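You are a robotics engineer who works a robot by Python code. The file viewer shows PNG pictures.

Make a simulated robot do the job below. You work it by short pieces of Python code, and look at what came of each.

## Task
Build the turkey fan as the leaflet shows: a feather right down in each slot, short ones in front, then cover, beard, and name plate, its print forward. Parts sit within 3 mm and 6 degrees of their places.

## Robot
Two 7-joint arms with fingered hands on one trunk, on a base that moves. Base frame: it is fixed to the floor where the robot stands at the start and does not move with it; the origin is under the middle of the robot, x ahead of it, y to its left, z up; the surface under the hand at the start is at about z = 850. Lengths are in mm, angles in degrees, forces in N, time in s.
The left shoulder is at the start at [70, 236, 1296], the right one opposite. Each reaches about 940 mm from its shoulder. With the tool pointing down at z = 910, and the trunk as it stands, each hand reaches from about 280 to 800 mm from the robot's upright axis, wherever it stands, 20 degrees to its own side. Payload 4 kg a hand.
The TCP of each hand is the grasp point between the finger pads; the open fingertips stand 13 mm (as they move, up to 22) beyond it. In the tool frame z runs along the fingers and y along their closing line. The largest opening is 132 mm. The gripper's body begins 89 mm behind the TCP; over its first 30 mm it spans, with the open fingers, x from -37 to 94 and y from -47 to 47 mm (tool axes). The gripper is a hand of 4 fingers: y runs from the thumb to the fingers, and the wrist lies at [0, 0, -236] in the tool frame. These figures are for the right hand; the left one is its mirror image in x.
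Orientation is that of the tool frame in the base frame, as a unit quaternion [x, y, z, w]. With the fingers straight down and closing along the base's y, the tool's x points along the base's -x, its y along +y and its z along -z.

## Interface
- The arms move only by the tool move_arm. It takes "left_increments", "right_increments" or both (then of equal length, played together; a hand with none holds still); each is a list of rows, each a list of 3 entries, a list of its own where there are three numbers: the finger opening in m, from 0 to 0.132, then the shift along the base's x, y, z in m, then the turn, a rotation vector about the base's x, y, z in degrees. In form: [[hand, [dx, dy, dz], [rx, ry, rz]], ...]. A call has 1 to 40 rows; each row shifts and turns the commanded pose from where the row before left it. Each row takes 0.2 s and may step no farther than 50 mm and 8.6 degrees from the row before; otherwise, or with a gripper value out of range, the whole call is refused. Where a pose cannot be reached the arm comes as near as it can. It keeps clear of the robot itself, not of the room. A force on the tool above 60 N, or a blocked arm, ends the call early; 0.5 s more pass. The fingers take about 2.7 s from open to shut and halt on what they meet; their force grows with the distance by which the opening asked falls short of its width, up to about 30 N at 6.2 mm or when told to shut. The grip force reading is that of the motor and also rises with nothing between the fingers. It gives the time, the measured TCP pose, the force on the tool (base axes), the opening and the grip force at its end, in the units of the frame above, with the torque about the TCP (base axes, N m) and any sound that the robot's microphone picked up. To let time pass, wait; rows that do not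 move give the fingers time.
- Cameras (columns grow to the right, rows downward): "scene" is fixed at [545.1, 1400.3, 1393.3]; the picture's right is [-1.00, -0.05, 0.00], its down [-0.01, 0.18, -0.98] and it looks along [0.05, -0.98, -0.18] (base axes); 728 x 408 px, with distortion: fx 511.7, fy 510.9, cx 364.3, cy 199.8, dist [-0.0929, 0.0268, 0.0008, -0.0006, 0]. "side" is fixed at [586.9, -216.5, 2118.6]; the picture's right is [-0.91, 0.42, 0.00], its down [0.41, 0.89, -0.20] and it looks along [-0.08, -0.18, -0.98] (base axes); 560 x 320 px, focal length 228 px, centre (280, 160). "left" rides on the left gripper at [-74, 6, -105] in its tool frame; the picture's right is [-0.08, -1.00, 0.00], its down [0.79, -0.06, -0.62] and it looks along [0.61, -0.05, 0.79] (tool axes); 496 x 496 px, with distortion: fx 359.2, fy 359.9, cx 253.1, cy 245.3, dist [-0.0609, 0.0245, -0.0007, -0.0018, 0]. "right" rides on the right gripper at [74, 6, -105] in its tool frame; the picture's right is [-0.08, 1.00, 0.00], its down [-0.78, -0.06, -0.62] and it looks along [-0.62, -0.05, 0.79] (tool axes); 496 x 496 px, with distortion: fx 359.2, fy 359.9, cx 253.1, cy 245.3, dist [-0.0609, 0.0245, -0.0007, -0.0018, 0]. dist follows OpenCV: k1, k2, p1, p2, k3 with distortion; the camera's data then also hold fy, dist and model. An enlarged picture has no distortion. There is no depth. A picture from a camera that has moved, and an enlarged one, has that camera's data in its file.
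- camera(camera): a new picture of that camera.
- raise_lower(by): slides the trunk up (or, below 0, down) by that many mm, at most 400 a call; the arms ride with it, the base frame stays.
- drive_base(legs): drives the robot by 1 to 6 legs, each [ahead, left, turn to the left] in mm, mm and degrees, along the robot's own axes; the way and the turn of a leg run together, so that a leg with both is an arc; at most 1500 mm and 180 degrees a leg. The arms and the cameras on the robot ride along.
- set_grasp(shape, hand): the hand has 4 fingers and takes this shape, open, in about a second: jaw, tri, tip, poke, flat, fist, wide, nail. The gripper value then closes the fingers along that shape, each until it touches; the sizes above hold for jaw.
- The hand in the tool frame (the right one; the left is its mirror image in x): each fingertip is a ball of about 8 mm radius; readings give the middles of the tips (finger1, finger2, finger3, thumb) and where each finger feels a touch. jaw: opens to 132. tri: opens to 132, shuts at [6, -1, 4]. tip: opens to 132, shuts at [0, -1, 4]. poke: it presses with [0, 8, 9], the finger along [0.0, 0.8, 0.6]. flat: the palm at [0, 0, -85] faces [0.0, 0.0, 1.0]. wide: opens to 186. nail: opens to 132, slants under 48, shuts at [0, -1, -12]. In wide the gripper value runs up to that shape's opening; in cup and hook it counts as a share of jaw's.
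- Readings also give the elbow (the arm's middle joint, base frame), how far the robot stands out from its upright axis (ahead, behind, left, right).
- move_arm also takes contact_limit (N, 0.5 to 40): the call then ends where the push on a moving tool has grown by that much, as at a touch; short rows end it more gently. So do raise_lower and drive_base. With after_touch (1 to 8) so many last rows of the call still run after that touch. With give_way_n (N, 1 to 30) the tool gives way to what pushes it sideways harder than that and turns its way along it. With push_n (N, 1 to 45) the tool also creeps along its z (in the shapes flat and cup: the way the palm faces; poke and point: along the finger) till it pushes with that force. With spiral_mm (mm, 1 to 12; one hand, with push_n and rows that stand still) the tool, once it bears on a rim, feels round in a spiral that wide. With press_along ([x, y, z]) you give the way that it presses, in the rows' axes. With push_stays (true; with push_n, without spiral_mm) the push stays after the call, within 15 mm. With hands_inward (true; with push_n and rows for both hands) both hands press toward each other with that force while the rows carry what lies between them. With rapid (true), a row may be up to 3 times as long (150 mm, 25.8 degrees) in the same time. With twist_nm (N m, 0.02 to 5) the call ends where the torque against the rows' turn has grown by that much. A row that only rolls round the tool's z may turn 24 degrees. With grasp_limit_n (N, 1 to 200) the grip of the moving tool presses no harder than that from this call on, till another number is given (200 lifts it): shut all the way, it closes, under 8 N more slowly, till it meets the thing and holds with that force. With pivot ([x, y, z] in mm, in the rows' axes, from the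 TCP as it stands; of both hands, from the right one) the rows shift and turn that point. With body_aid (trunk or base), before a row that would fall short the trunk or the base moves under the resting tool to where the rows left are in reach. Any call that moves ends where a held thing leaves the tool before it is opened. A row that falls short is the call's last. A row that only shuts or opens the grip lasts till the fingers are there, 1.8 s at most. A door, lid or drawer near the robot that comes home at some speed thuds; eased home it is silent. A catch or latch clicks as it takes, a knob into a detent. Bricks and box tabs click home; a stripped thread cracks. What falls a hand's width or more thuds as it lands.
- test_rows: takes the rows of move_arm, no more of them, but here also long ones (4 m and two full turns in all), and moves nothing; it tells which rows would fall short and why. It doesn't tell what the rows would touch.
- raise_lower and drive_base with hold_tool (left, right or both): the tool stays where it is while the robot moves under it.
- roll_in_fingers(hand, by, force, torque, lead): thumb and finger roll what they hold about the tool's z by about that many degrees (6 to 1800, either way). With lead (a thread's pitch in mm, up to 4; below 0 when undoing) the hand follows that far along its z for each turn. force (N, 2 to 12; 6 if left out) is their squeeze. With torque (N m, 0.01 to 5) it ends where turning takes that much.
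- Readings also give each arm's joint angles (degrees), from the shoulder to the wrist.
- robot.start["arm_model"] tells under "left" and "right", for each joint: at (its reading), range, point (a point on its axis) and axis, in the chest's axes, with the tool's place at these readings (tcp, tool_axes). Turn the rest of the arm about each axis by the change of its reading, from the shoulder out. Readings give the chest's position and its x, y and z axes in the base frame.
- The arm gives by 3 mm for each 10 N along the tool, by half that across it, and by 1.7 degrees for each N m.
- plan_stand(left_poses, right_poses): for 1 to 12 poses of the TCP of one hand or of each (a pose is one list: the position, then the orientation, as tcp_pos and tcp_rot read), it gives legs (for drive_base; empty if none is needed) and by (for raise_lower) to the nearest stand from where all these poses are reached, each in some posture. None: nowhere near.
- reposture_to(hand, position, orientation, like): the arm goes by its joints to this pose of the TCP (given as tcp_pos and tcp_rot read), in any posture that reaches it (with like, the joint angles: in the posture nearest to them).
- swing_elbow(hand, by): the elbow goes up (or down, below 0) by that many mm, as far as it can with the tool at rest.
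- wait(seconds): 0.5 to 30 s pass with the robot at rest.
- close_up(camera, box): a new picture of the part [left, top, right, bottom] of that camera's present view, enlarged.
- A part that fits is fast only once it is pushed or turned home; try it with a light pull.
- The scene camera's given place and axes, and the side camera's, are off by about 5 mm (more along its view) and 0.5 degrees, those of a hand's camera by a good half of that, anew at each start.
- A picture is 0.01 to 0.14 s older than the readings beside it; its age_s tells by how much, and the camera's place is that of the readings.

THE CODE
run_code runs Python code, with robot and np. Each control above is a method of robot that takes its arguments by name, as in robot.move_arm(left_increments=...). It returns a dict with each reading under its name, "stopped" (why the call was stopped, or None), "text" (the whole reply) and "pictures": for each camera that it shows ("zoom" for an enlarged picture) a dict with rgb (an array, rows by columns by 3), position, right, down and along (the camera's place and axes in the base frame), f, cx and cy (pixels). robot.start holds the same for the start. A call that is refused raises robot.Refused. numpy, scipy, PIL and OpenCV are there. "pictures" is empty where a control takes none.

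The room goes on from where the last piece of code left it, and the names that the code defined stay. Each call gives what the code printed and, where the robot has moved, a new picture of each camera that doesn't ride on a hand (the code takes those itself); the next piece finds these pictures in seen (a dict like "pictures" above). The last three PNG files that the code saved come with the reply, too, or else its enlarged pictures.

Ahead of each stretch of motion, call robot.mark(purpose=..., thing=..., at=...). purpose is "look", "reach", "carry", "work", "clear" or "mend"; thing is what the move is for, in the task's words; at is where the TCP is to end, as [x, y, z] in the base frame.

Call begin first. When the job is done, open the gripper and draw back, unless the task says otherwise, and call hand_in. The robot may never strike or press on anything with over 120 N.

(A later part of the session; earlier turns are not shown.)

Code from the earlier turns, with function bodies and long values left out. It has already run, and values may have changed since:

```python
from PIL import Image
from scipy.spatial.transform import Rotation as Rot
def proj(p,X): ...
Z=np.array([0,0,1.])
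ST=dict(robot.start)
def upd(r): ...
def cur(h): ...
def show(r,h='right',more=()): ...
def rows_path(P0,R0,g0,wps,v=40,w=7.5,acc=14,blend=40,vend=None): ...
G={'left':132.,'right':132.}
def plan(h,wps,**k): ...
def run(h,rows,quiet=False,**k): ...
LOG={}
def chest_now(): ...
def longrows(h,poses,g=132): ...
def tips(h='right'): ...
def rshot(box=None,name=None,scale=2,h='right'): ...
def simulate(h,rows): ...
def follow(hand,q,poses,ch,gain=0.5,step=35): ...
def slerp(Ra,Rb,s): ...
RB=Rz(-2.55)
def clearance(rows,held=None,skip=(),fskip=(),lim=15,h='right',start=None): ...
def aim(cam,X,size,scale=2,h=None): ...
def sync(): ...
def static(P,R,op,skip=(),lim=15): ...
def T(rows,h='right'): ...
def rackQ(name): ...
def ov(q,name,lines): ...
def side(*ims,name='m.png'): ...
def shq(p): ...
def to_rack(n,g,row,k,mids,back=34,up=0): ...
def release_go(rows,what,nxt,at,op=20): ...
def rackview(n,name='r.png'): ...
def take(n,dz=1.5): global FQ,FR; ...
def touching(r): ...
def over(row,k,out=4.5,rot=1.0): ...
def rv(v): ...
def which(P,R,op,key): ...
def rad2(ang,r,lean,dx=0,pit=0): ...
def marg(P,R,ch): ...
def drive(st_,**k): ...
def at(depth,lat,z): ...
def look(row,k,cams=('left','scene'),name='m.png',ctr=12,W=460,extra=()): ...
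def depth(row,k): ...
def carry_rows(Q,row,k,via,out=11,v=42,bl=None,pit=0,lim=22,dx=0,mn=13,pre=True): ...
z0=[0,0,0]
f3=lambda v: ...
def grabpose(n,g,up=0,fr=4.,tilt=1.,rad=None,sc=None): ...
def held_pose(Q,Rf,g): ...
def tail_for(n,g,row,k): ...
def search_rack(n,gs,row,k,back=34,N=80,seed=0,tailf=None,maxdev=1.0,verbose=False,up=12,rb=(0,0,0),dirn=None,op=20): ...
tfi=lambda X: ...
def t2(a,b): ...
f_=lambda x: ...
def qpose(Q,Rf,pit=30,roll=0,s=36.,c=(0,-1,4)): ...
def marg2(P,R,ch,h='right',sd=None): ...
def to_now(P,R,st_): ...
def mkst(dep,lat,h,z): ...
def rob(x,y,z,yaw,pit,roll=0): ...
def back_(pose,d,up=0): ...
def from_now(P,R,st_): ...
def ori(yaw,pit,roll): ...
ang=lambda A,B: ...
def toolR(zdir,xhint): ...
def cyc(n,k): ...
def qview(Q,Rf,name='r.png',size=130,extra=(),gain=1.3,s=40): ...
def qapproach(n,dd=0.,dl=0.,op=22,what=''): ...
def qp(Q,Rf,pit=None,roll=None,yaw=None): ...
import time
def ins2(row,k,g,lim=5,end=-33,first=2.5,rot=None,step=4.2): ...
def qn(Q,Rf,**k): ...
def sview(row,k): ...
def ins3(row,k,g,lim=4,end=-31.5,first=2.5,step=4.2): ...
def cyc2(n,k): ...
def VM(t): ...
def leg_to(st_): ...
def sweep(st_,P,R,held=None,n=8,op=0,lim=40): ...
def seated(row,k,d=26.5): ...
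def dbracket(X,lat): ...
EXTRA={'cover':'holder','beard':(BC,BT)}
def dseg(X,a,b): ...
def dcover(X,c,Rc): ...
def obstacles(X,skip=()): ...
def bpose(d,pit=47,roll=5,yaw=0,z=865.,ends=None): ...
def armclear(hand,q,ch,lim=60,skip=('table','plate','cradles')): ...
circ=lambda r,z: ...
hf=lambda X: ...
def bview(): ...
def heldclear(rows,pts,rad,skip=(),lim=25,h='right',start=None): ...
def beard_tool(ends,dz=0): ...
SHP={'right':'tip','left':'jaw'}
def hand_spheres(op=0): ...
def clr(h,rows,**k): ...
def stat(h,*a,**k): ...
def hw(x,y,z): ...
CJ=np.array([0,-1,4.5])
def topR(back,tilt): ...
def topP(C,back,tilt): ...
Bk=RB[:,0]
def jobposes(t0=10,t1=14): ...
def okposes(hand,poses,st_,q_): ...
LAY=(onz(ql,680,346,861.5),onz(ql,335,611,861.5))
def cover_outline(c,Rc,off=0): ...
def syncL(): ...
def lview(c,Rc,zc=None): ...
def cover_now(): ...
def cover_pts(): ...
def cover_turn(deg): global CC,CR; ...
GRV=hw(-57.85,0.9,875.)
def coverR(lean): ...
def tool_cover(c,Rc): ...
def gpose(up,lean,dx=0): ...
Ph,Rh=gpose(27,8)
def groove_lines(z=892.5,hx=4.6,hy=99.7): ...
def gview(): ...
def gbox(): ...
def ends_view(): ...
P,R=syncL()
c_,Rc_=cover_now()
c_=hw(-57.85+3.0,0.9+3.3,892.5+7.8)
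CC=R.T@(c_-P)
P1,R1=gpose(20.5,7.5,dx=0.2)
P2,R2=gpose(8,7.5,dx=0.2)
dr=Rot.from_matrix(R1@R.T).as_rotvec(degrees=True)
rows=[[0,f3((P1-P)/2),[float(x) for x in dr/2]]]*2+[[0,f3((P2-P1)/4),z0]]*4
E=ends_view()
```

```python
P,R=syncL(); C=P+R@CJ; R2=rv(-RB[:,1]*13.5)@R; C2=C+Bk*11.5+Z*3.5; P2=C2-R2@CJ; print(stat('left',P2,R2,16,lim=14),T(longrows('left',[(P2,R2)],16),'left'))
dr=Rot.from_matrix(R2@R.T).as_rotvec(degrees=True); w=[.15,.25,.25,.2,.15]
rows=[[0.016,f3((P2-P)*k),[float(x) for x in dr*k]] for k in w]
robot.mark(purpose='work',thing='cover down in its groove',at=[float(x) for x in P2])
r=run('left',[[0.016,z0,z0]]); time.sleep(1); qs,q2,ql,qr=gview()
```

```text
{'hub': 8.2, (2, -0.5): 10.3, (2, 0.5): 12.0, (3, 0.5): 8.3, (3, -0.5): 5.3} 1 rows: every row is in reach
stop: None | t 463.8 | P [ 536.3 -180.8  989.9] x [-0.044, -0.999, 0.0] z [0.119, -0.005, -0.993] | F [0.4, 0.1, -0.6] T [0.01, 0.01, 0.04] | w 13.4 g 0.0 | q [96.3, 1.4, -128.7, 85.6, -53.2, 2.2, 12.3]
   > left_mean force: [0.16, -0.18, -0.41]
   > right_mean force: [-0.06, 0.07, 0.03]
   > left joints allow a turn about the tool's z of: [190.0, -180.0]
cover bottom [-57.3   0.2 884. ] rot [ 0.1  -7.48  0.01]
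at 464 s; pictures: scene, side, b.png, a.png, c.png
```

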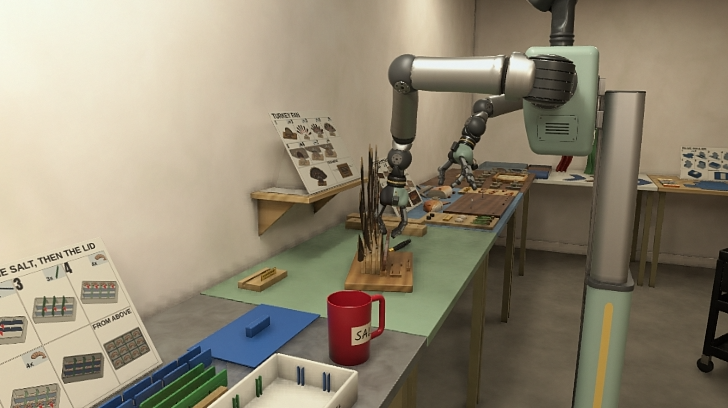

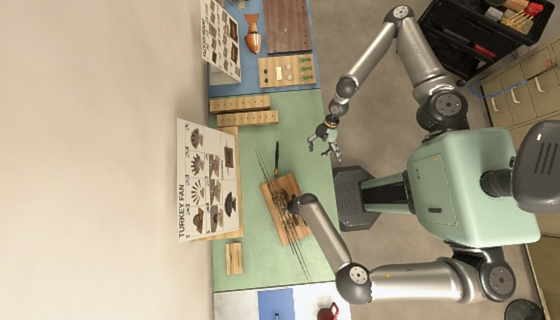

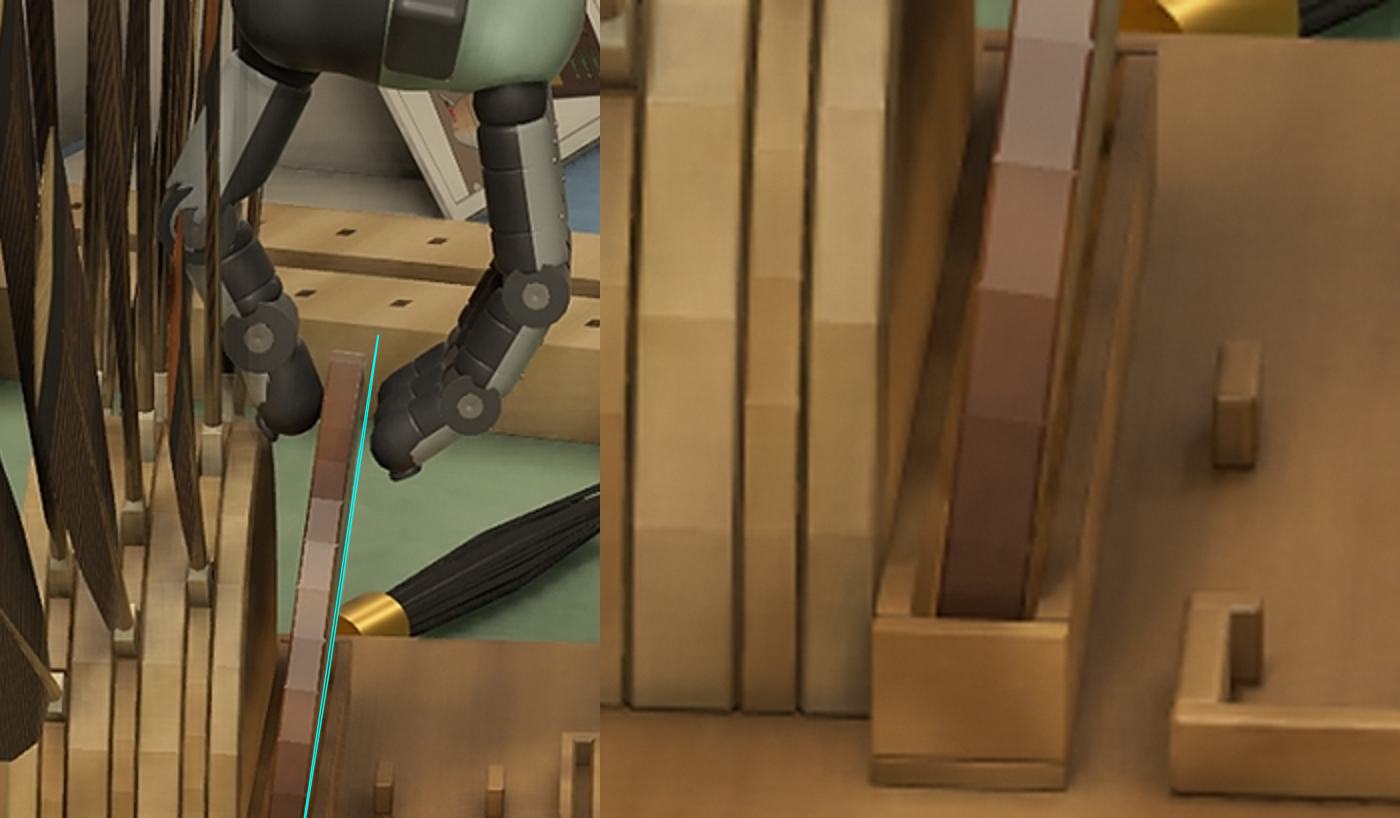

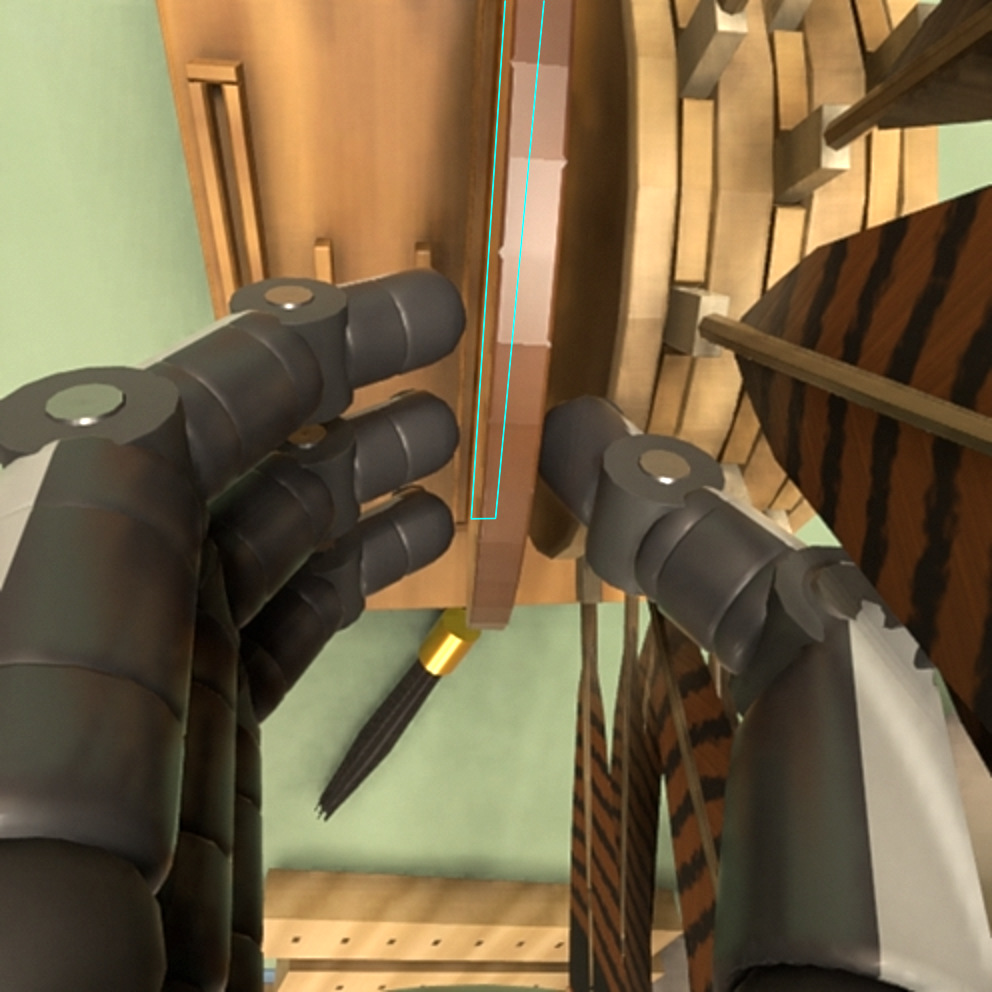

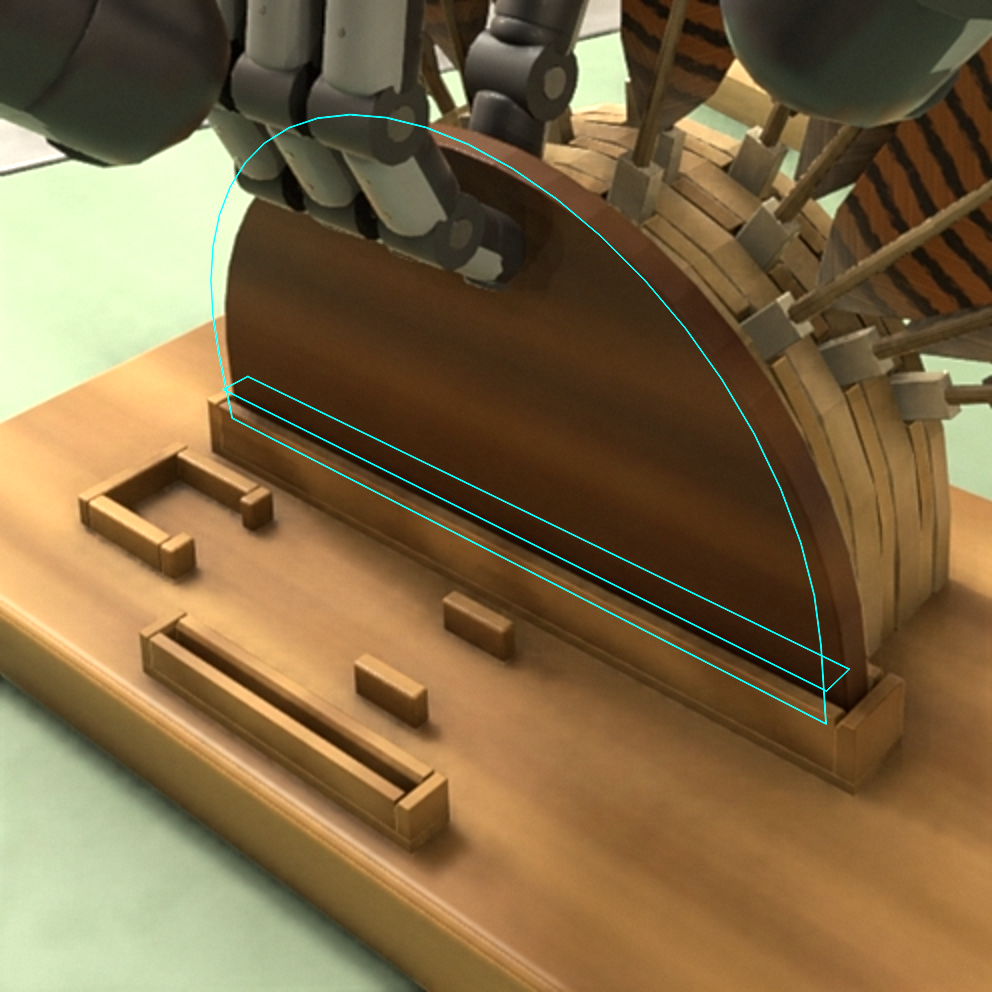

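```python
P,R=syncL(); C=P+R@CJ; R2=rv(-RB[:,1]*13.5)@R; C2=C+Bk*10+Z*3.5; P2=C2-R2@CJ
dr=Rot.from_matrix(R2@R.T).as_rotvec(degrees=True); wp_=[.08,.2,.27,.27,.18]; wr=[.2,.27,.25,.18,.1]; wz=[.35,.35,.2,.1,0]
rows=[]; Pc,Rc=P,R; Cc=C
for a,b,c in zip(wp_,wr,wz):
    Cc=Cc+Bk*10*a+Z*3.5*c; Rn=rv(dr*b)@Rc; Pn=Cc-Rn@CJ; rows.append([0.016,f3(Pn-Pc),[float(x) for x in dr*b]]); Pc,Rc=Pn,Rn
robot.mark(purpose='work',thing='cover down in its groove',at=[float(x) for x in P2])
r=run('left',rows,contact_limit=4); time.sleep(2)
CS=[GRV,coverR(0)]
def cview():
    qs=shq(aim('scene',hw(-58,0,985),120,scale=2)); a=ov(qs,None,[]); w=a.shape[1]
    q2=shq(aim('scene',hw(-58,60,900),40,scale=2)); b=ov(q2,None,[]); side(a[:,w//2-300:w//2+300],b[:,w//2-400:w//2+400],name='b.png'); return qs,q2
qs,q2=cview()
```

```text
stop: None | t 465.3 | P [ 547.2 -180.6  991.9] x [-0.046, -0.999, -0.001] z [0.344, -0.015, -0.939] | F [0.0, -0.3, 0.8] T [0.0, 0.0, 0.01] | w 15.6 g 0.0 | q [92.6, 0.7, -125.3, 89.8, -60.5, -16.8, 17.1]
   > left joints allow a turn about the tool's z of: [200.0, -170.0]
at 465 s; pictures: scene, side, b.png
```

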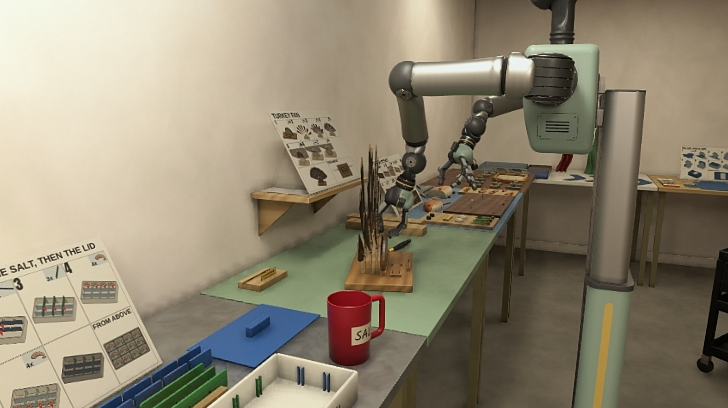

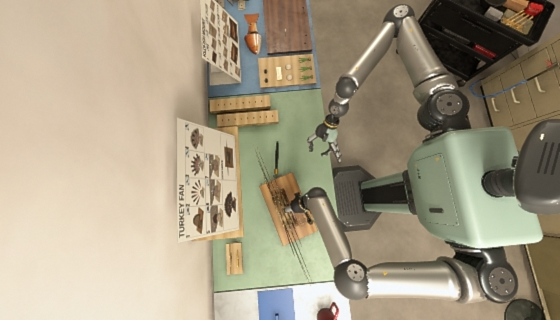

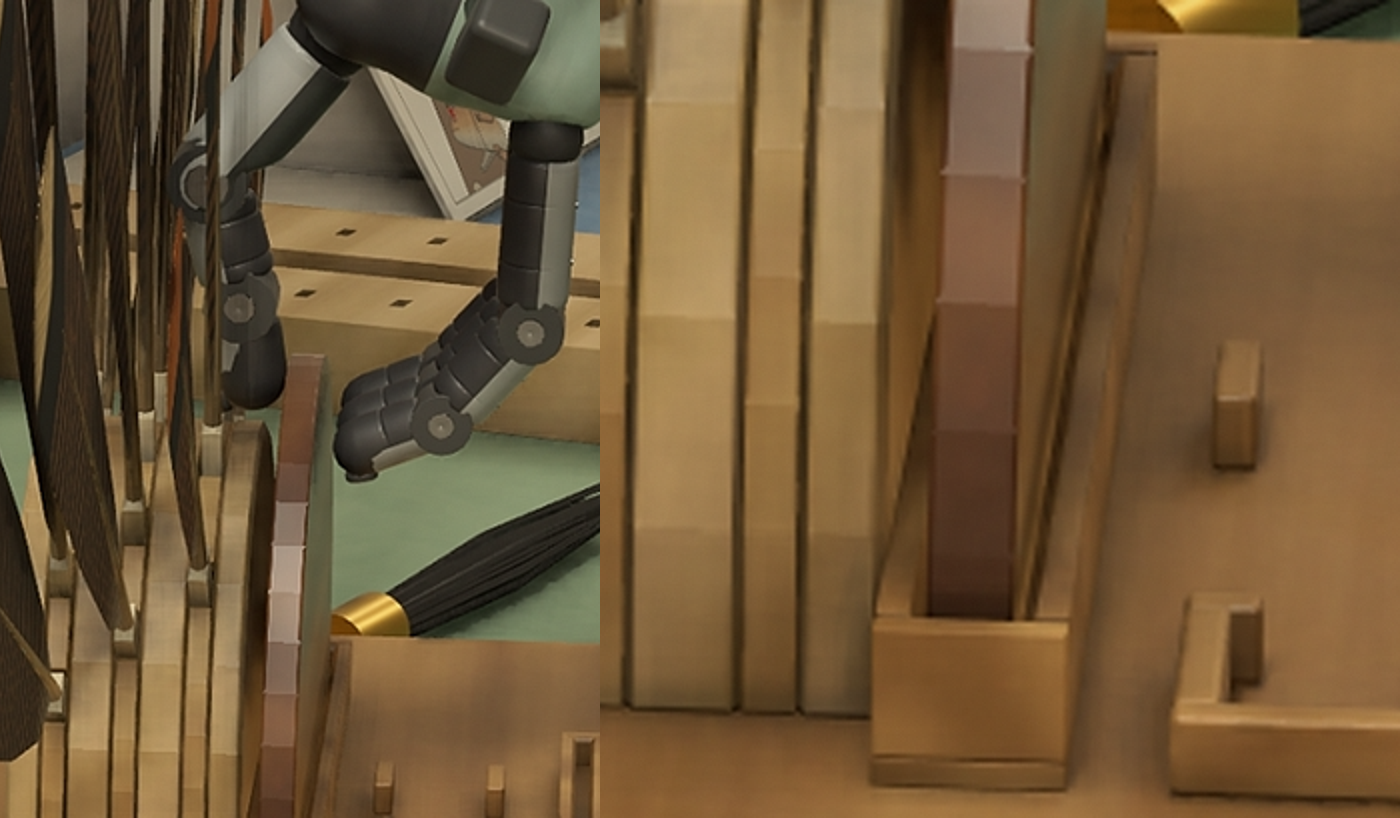

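```python
COVER=[hw(-57.3,0.9,875.5),RB]
P,R=syncL(); C=P+R@CJ
Pk,Rk=topP([535,0,1312],Bk,14)
wl=[(P+Z*15-Bk*1.5,R,16,8),(P+Z*60-Bk*45,R,16,20),(*topP(hw(-125,110,1200),Bk,16),16),(Pk,Rk,16)]
lrows=plan('left',wl,v=34,w=4,acc=7,blend=[7,40,70]); print(T(lrows,'left'),clr('left',lrows,lim=40))
SHP['right']='jaw'
uB=(LAY[0]-LAY[1])/np.linalg.norm(LAY[0]-LAY[1]); nB=np.cross(uB,Z); GD=105
Pg,Rg=topP(np.r_[(LAY[0]-uB*GD)[:2],864.2],nB,4); print(Pg,static(Pg,Rg,40,lim=50))
P,R=sync(); Ph=Pg+Z*32
rrows=rows_path(P,R,132,[(Pg+Z*130-nB*35,slerp(R,Rg,.75),60),(Ph,Rg,44,14)],v=24,w=4,acc=5,blend=70); print(T(rrows),clearance(rrows,start=(P,R,132),lim=50))
o=follow('right',ST['right_joint angles'],simulate('right',rrows)+[(Pg,Rg)],chest_now())
for x in o[1::4]+[o[-1]]: print(x[0].round(0),np.round(x[1:4],0),x[4].round(0),armclear('right',x[0],chest_now()))
```

```text
17 rows: every row is in reach {('hand', 'hub'): (11.7, 1), ('hand', (1, 0)): (25.3, 1), ('hand', (2, -0.5)): (10.6, 1), ('hand', (2, 0.5)): (12.9, 1), ('hand', (3, 0.5)): (9.1, 1), ('hand', (3, -0.5)): (4.9, 1), ('hand', 'cover'): (0.3, 1)}
[ 489.45 -465.95  868.62] {'table': 3.2, 'beard': 9.6}
19 rows: every row is in reach {('hand', 'beard'): (26.0, 19), ('hand', 'table'): (35.0, 19)}
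[ 75.  83. -93. 132. -45.  -4. -20.] [  0.  12. 128.] [ -32. -603. 1435.] {}
[ 77.  69. -94. 117. -54.  -5. -26.] [  0.  27. 121.] [  51. -603. 1418.] {}
[  80.   52. -102.   97.  -59.   -5.  -34.] [  0.  25. 107.] [ 146. -578. 1409.] {}
[  79.   41. -109.   81.  -57.   -5.  -40.] [ 0. 27. 94.] [ 203. -544. 1392.] {}
[  75.   33. -111.   69.  -55.   -4.  -44.] [ 0. 29. 83.] [ 235. -513. 1367.] {(2, -2.5): 60}
[  71.   30. -112.   63.  -52.   -4.  -47.] [ 0. 32. 78.] [ 242. -497. 1343.] {(2, -2.5): 57}
at 465 s; pictures: scene, side
```

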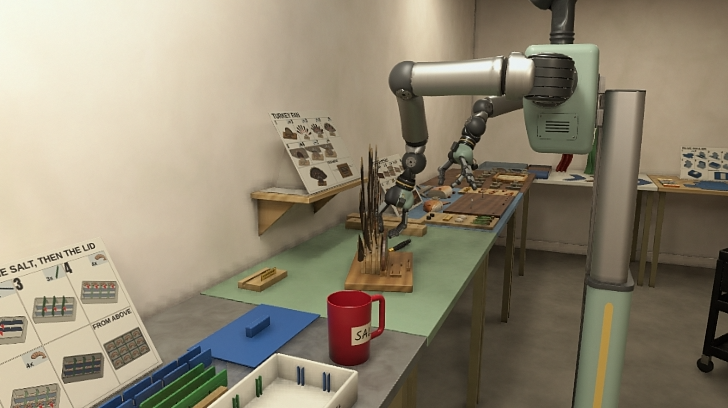

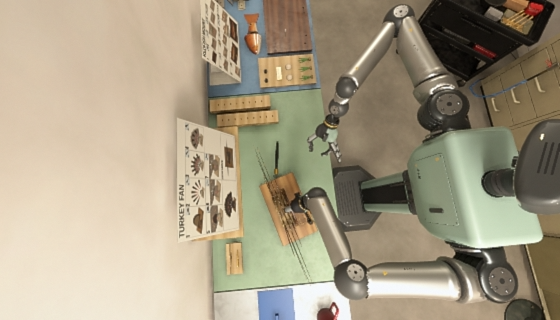

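```python
P,R=cur('left')
wl=[(P+Z*16,R,16,8),(P+Z*62-Bk*45,R,16,20),(*topP(hw(-125,110,1200),Bk,16),16),(Pk,Rk,16)]
lrows=plan('left',wl,v=32,w=4,acc=6,blend=[7,40,70])
robot.mark(purpose='reach',thing='beard',at=[float(x) for x in Ph])
r=upd(robot.set_grasp(shape='jaw',hand='right')); G['right']=132.
n=max(len(lrows),len(rrows)); pad=lambda rows:rows+[[rows[-1][0],z0,z0]]*(n-len(rows))
r=upd(robot.move_arm(right_increments=pad(rrows),left_increments=pad(lrows))); G['right']=44.; G['left']=16.; show(r); show(r,'left'); time.sleep(2)
P,R=sync(); syncL(); print(P-Ph)
p=shq(rshot([0,0,496,496],None,2,'right')); LOG['bg1']=p; ov(p,'a.png',[np.array(LAY)])
qs=shq(aim('scene',hw(-90,-100,920),130,scale=2)); ov(qs,'b.png',[np.array(LAY),cover_outline(*COVER,-4.25)])
ql=shq(aim('left',hw(-90,0,890),190,scale=2)); ov(ql,'c.png',[cover_outline(*COVER,-4.25)])
```

```text
stop: None | t 471.1 | P [ 489.9 -464.9  899.8] x [-0.454, -0.891, -0.002] z [0.063, -0.03, -0.998] | F [-0.6, -0.4, -0.5] T [0.02, -0.02, -0.02] | w 44.7 g 0.3 | q [72.9, 34.0, -106.5, 69.6, -57.5, -7.3, -46.5]
   > left joints allow a turn about the tool's z of: [190.0, -160.0]
   > right joints allow a turn about the tool's z of: [360.0, -140.0]
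stop: None | t 471.1 | P [ 534.4    2.  1314.2] x [-0.039, -0.999, 0.005] z [0.24, -0.014, -0.971] | F [1.2, 0.3, 0.5] T [0.01, 0.0, 0.0] | w 15.6 g 0.0 | q [140.2, 36.2, -118.1, 126.0, -72.9, 20.2, 12.1]
   > left joints allow a turn about the tool's z of: [190.0, -160.0]
   > right joints allow a turn about the tool's z of: [360.0, -140.0]
[-1.38  0.65 -0.49]
at 471 s; pictures: scene, side, a.png, b.png, c.png
```

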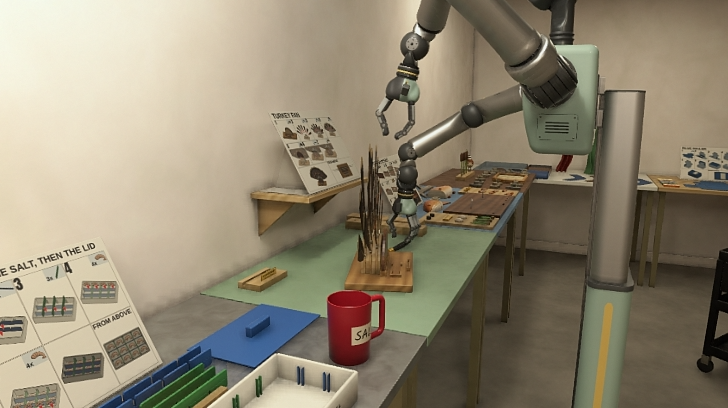

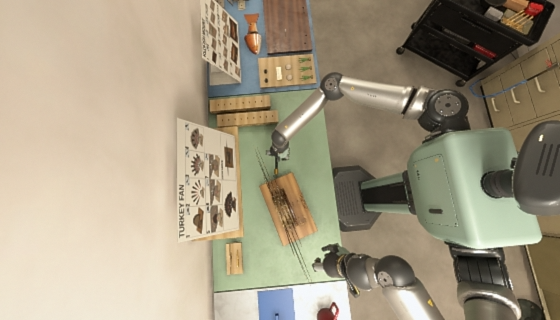

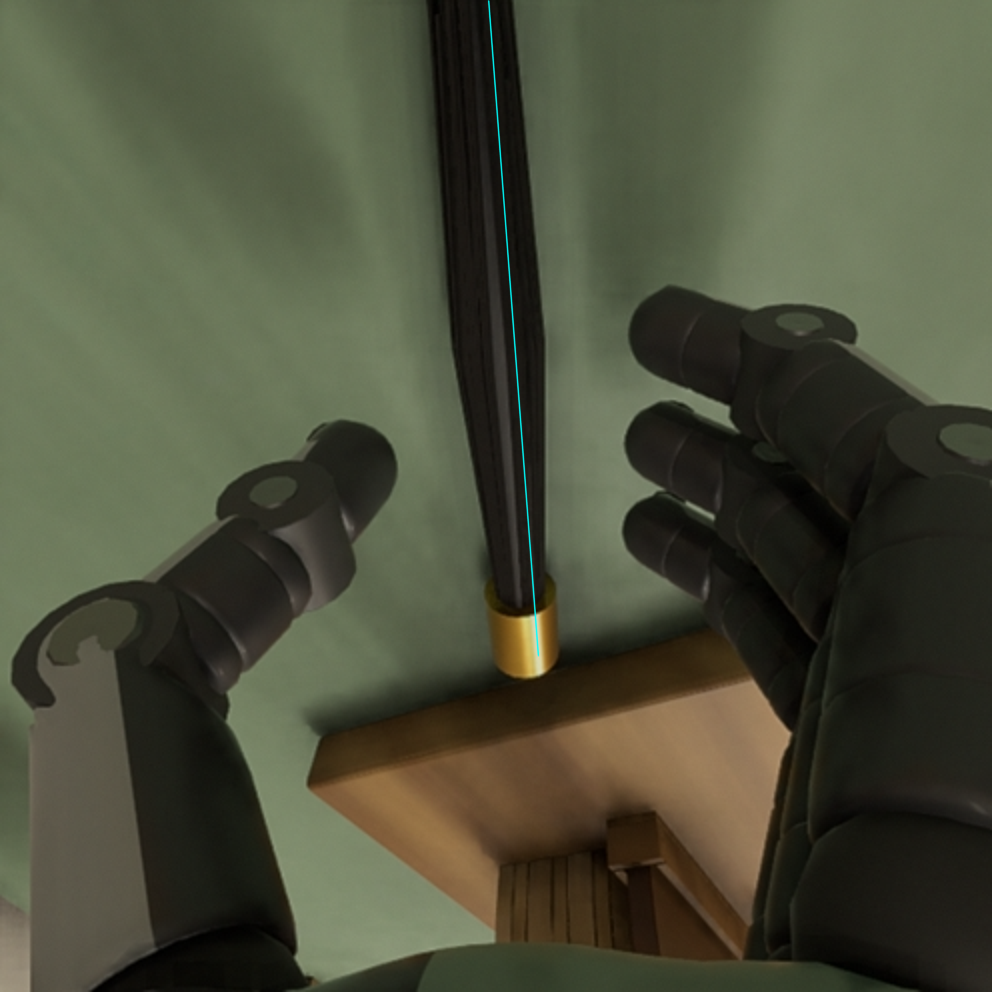

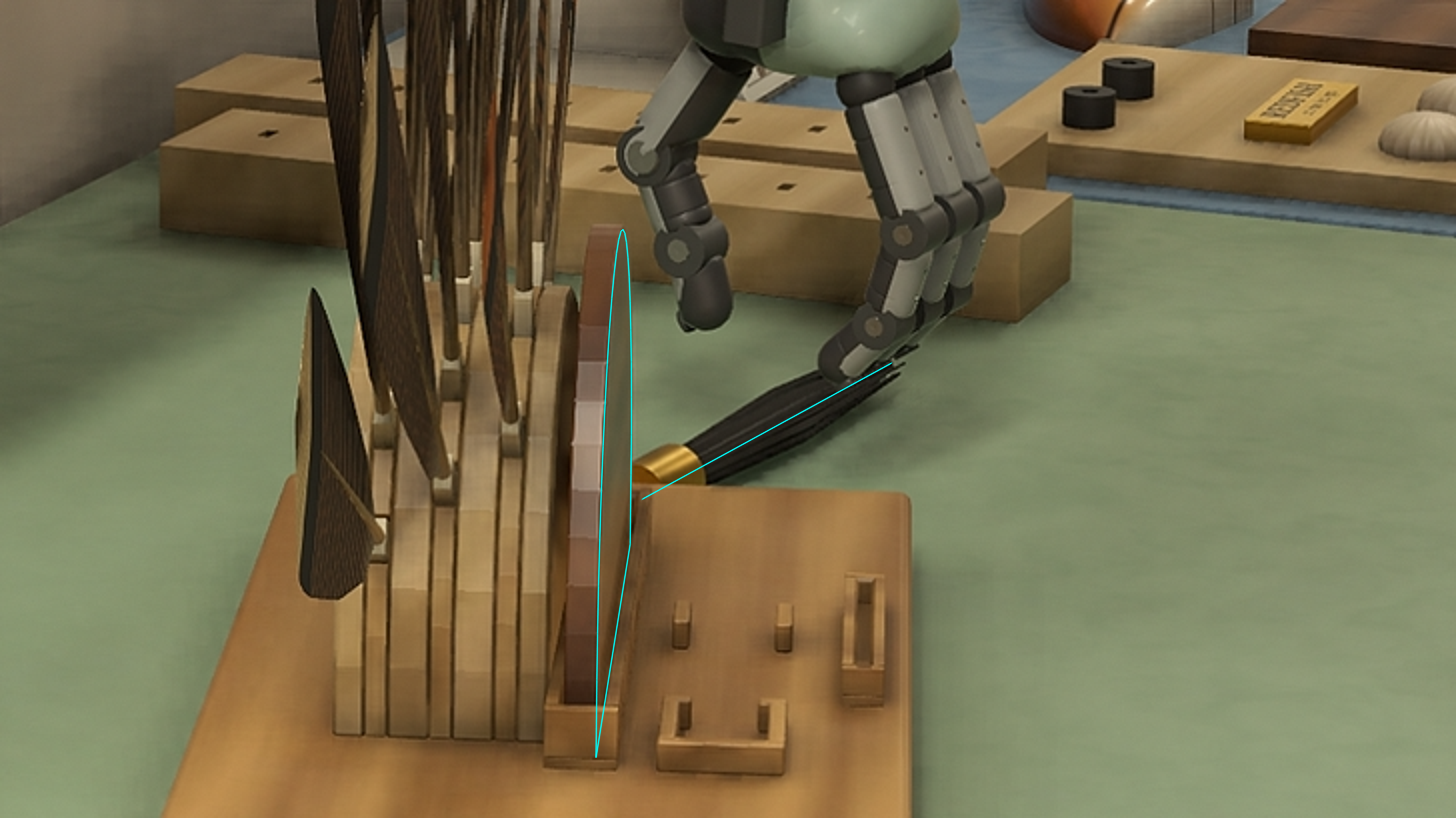

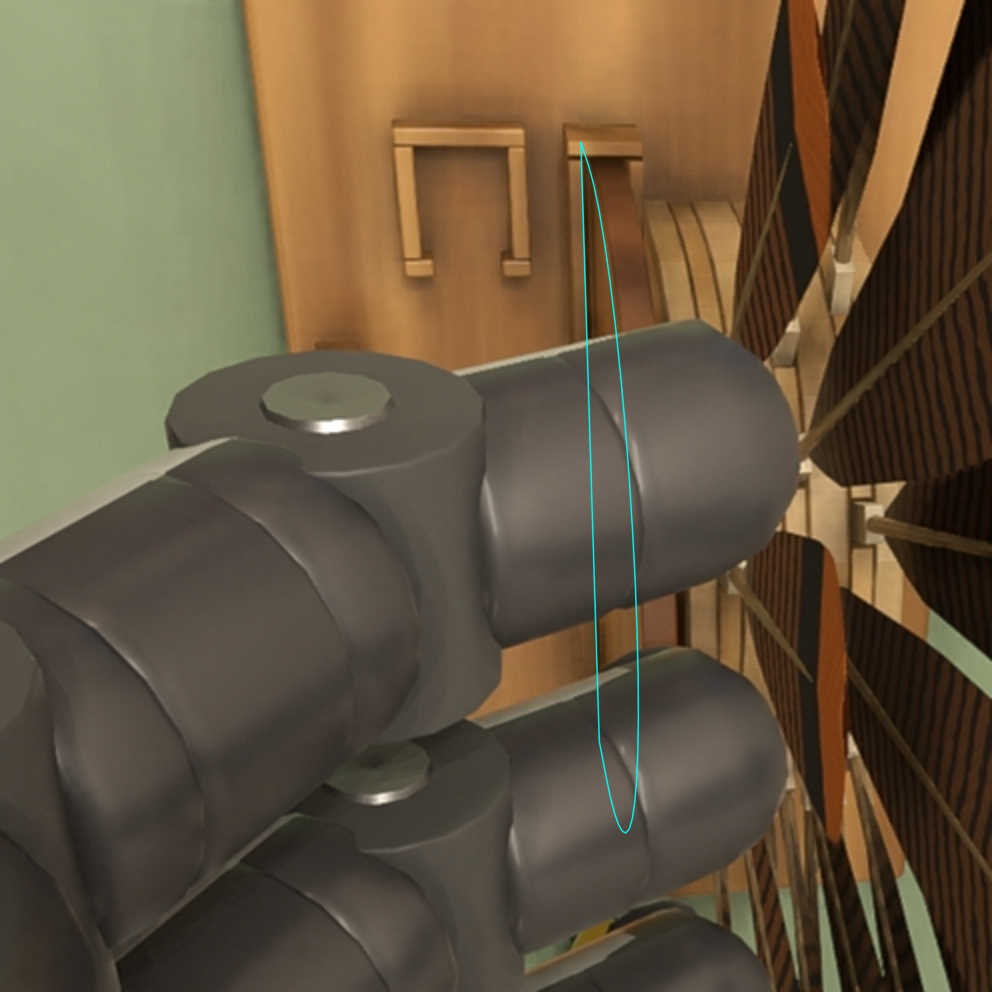

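```python
COVER=[hw(-57.0,0.9,877),RB]
LAY=(LAY[0]+nB*2.8,LAY[1]+nB*2.4); EXTRA['beard']=LAY
Pg,Rg=topP(np.r_[(LAY[0]-uB*GD)[:2],864.6],nB,4); P,R=sync()
rows=plan('right',[(Pg+Z*12,Rg,38,8),(Pg,Rg,34,4.5)],v=8,w=2,acc=5,blend=5)
robot.mark(purpose='reach',thing='beard',at=[float(x) for x in Pg])
r=run('right',rows,contact_limit=3); time.sleep(1.5); P,R=sync(); print(P-Pg)
p=shq(rshot([100,100,400,400],None,2,'right')); a=ov(p,None,[np.array(LAY)]); Image.fromarray(np.clip(a*1.5,0,255).astype(np.uint8)).save('a.png')
qs=shq(aim('scene',P,60,scale=2)); ov(qs,'b.png',[np.array(LAY)])
```

```text
stop: None | t 473.0 | P [ 491.8 -466.7  868.6] x [-0.454, -0.891, -0.002] z [0.063, -0.03, -0.998] | F [0.6, 0.0, 1.0] T [0.02, 0.01, 0.05] | w 32.7 g 0.0 | q [69.8, 30.9, -107.4, 63.0, -54.4, -6.1, -49.2]
   > right joints allow a turn about the tool's z of: [360.0, -140.0]
[0.34 1.54 1.19]
at 473 s; pictures: scene, side, a.png, b.png
```

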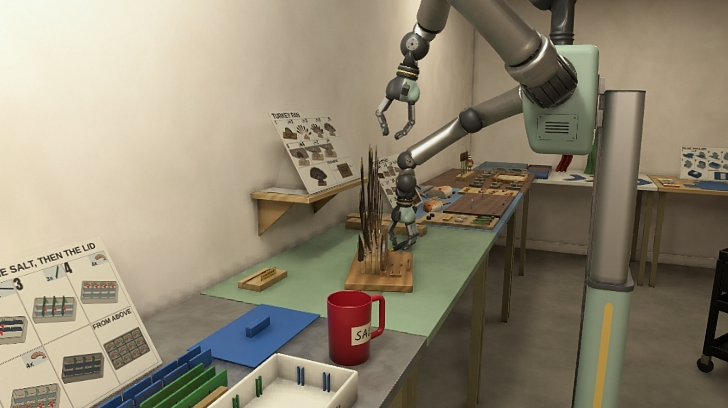

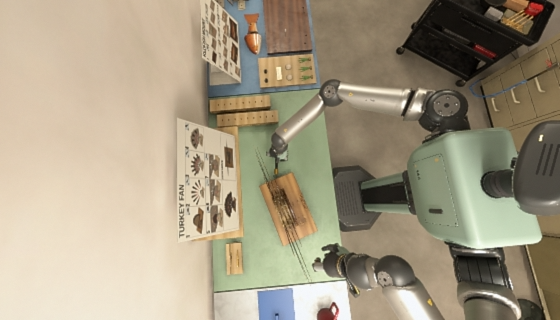

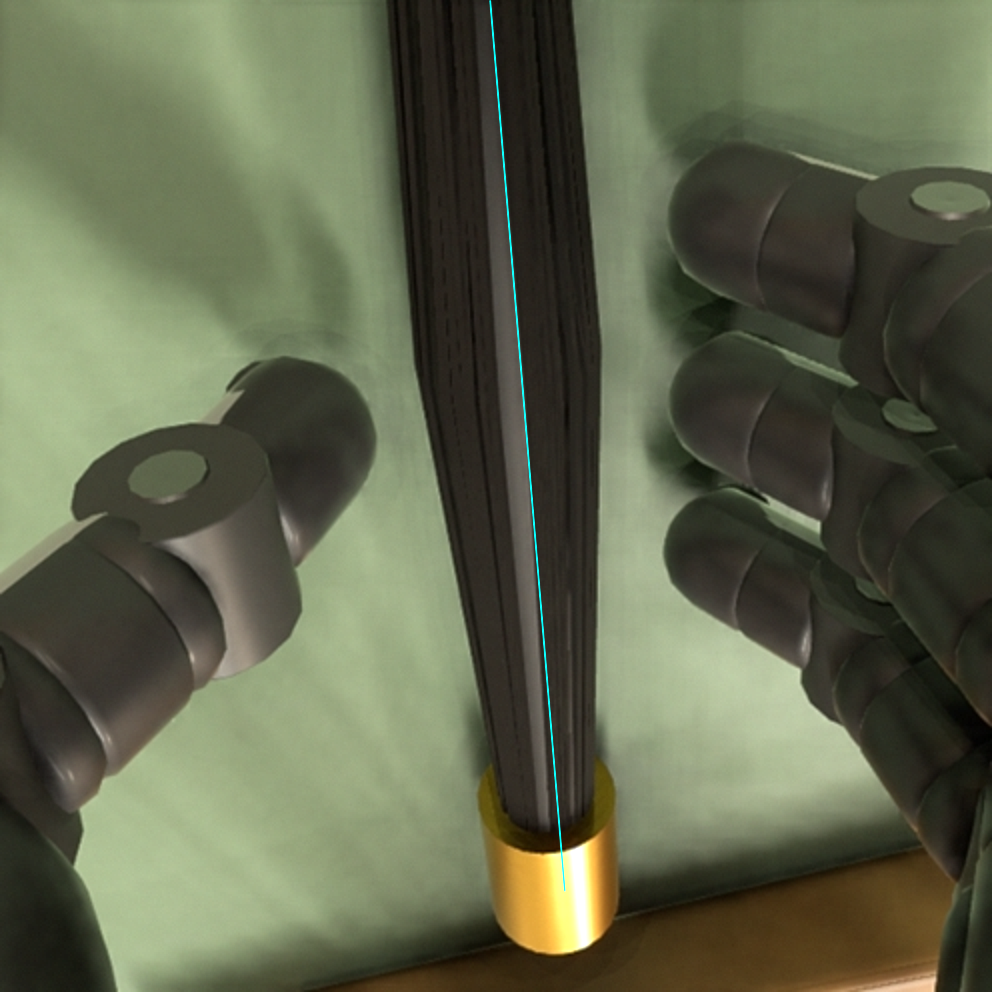

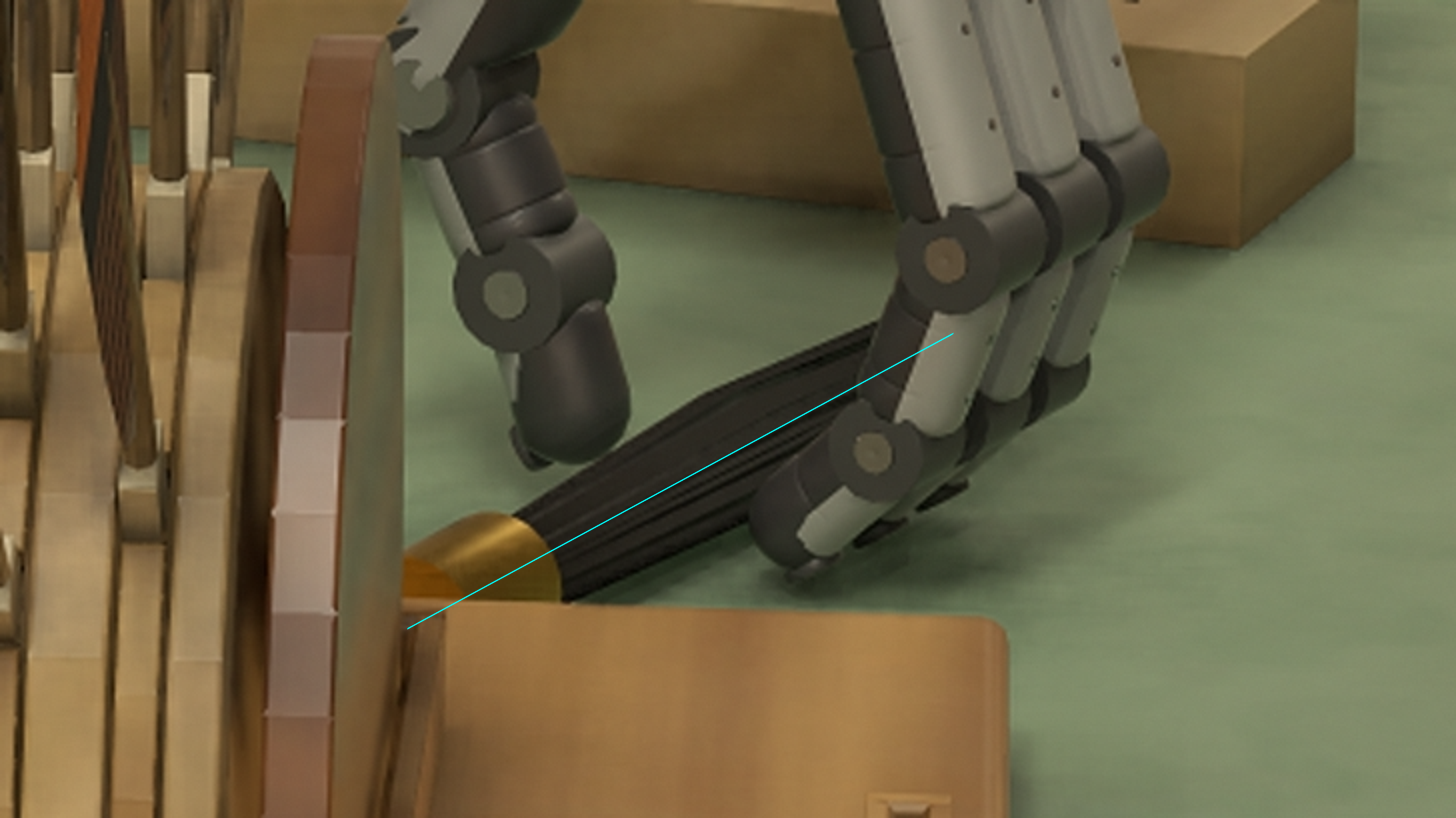

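```python
P,R=sync(); print(P,G,ST['right_shape'],ST['robot x, y, heading'])
robot.mark(purpose='reach',thing='beard',at=[float(x) for x in P+nB*0.9])
r=run('right',[[0.027,f3(nB*0.9),z0],[0,z0,z0]],grasp_limit_n=14); time.sleep(1.5); P,R=sync(); print(tips())
p=shq(rshot([100,100,400,400],None,2,'right')); LOG['bg2']=p; a=ov(p,None,[np.array(LAY)]); Image.fromarray(np.clip(a*1.5,0,255).astype(np.uint8)).save('a.png')
qs=shq(aim('scene',P,60,scale=2)); ov(qs,'b.png',[np.array(LAY)])
```

```text
[ 492.28 -465.69  870.21] {'left': 16.0, 'right': 34.0} jaw [26.8, -11.3, -19.9]
stop: None | t 474.9 | P [ 494.2 -466.7  869. ] x [-0.457, -0.89, 0.001] z [0.062, -0.032, -0.998] | F [0.0, -1.2, -0.3] T [-0.01, -0.03, 0.0] | w 18.0 g 13.5 | q [69.8, 30.7, -107.4, 62.6, -54.4, -5.9, -49.3]
   > right_touch: [[22.8, 8.5, 6.9], [-0.4, 9.7, 5.0], [-22.8, 8.3, 6.2], [-0.4, -12.0, 6.1]]
   > right joints allow a turn about the tool's z of: [360.0, -140.0]
[[ 23.3  15.6   4.9]
 [ -0.3  15.4   5.3]
 [-23.6  15.3   5. ]
 [  0.1 -17.5   2.6]]
at 475 s; pictures: scene, side, a.png, b.png
```

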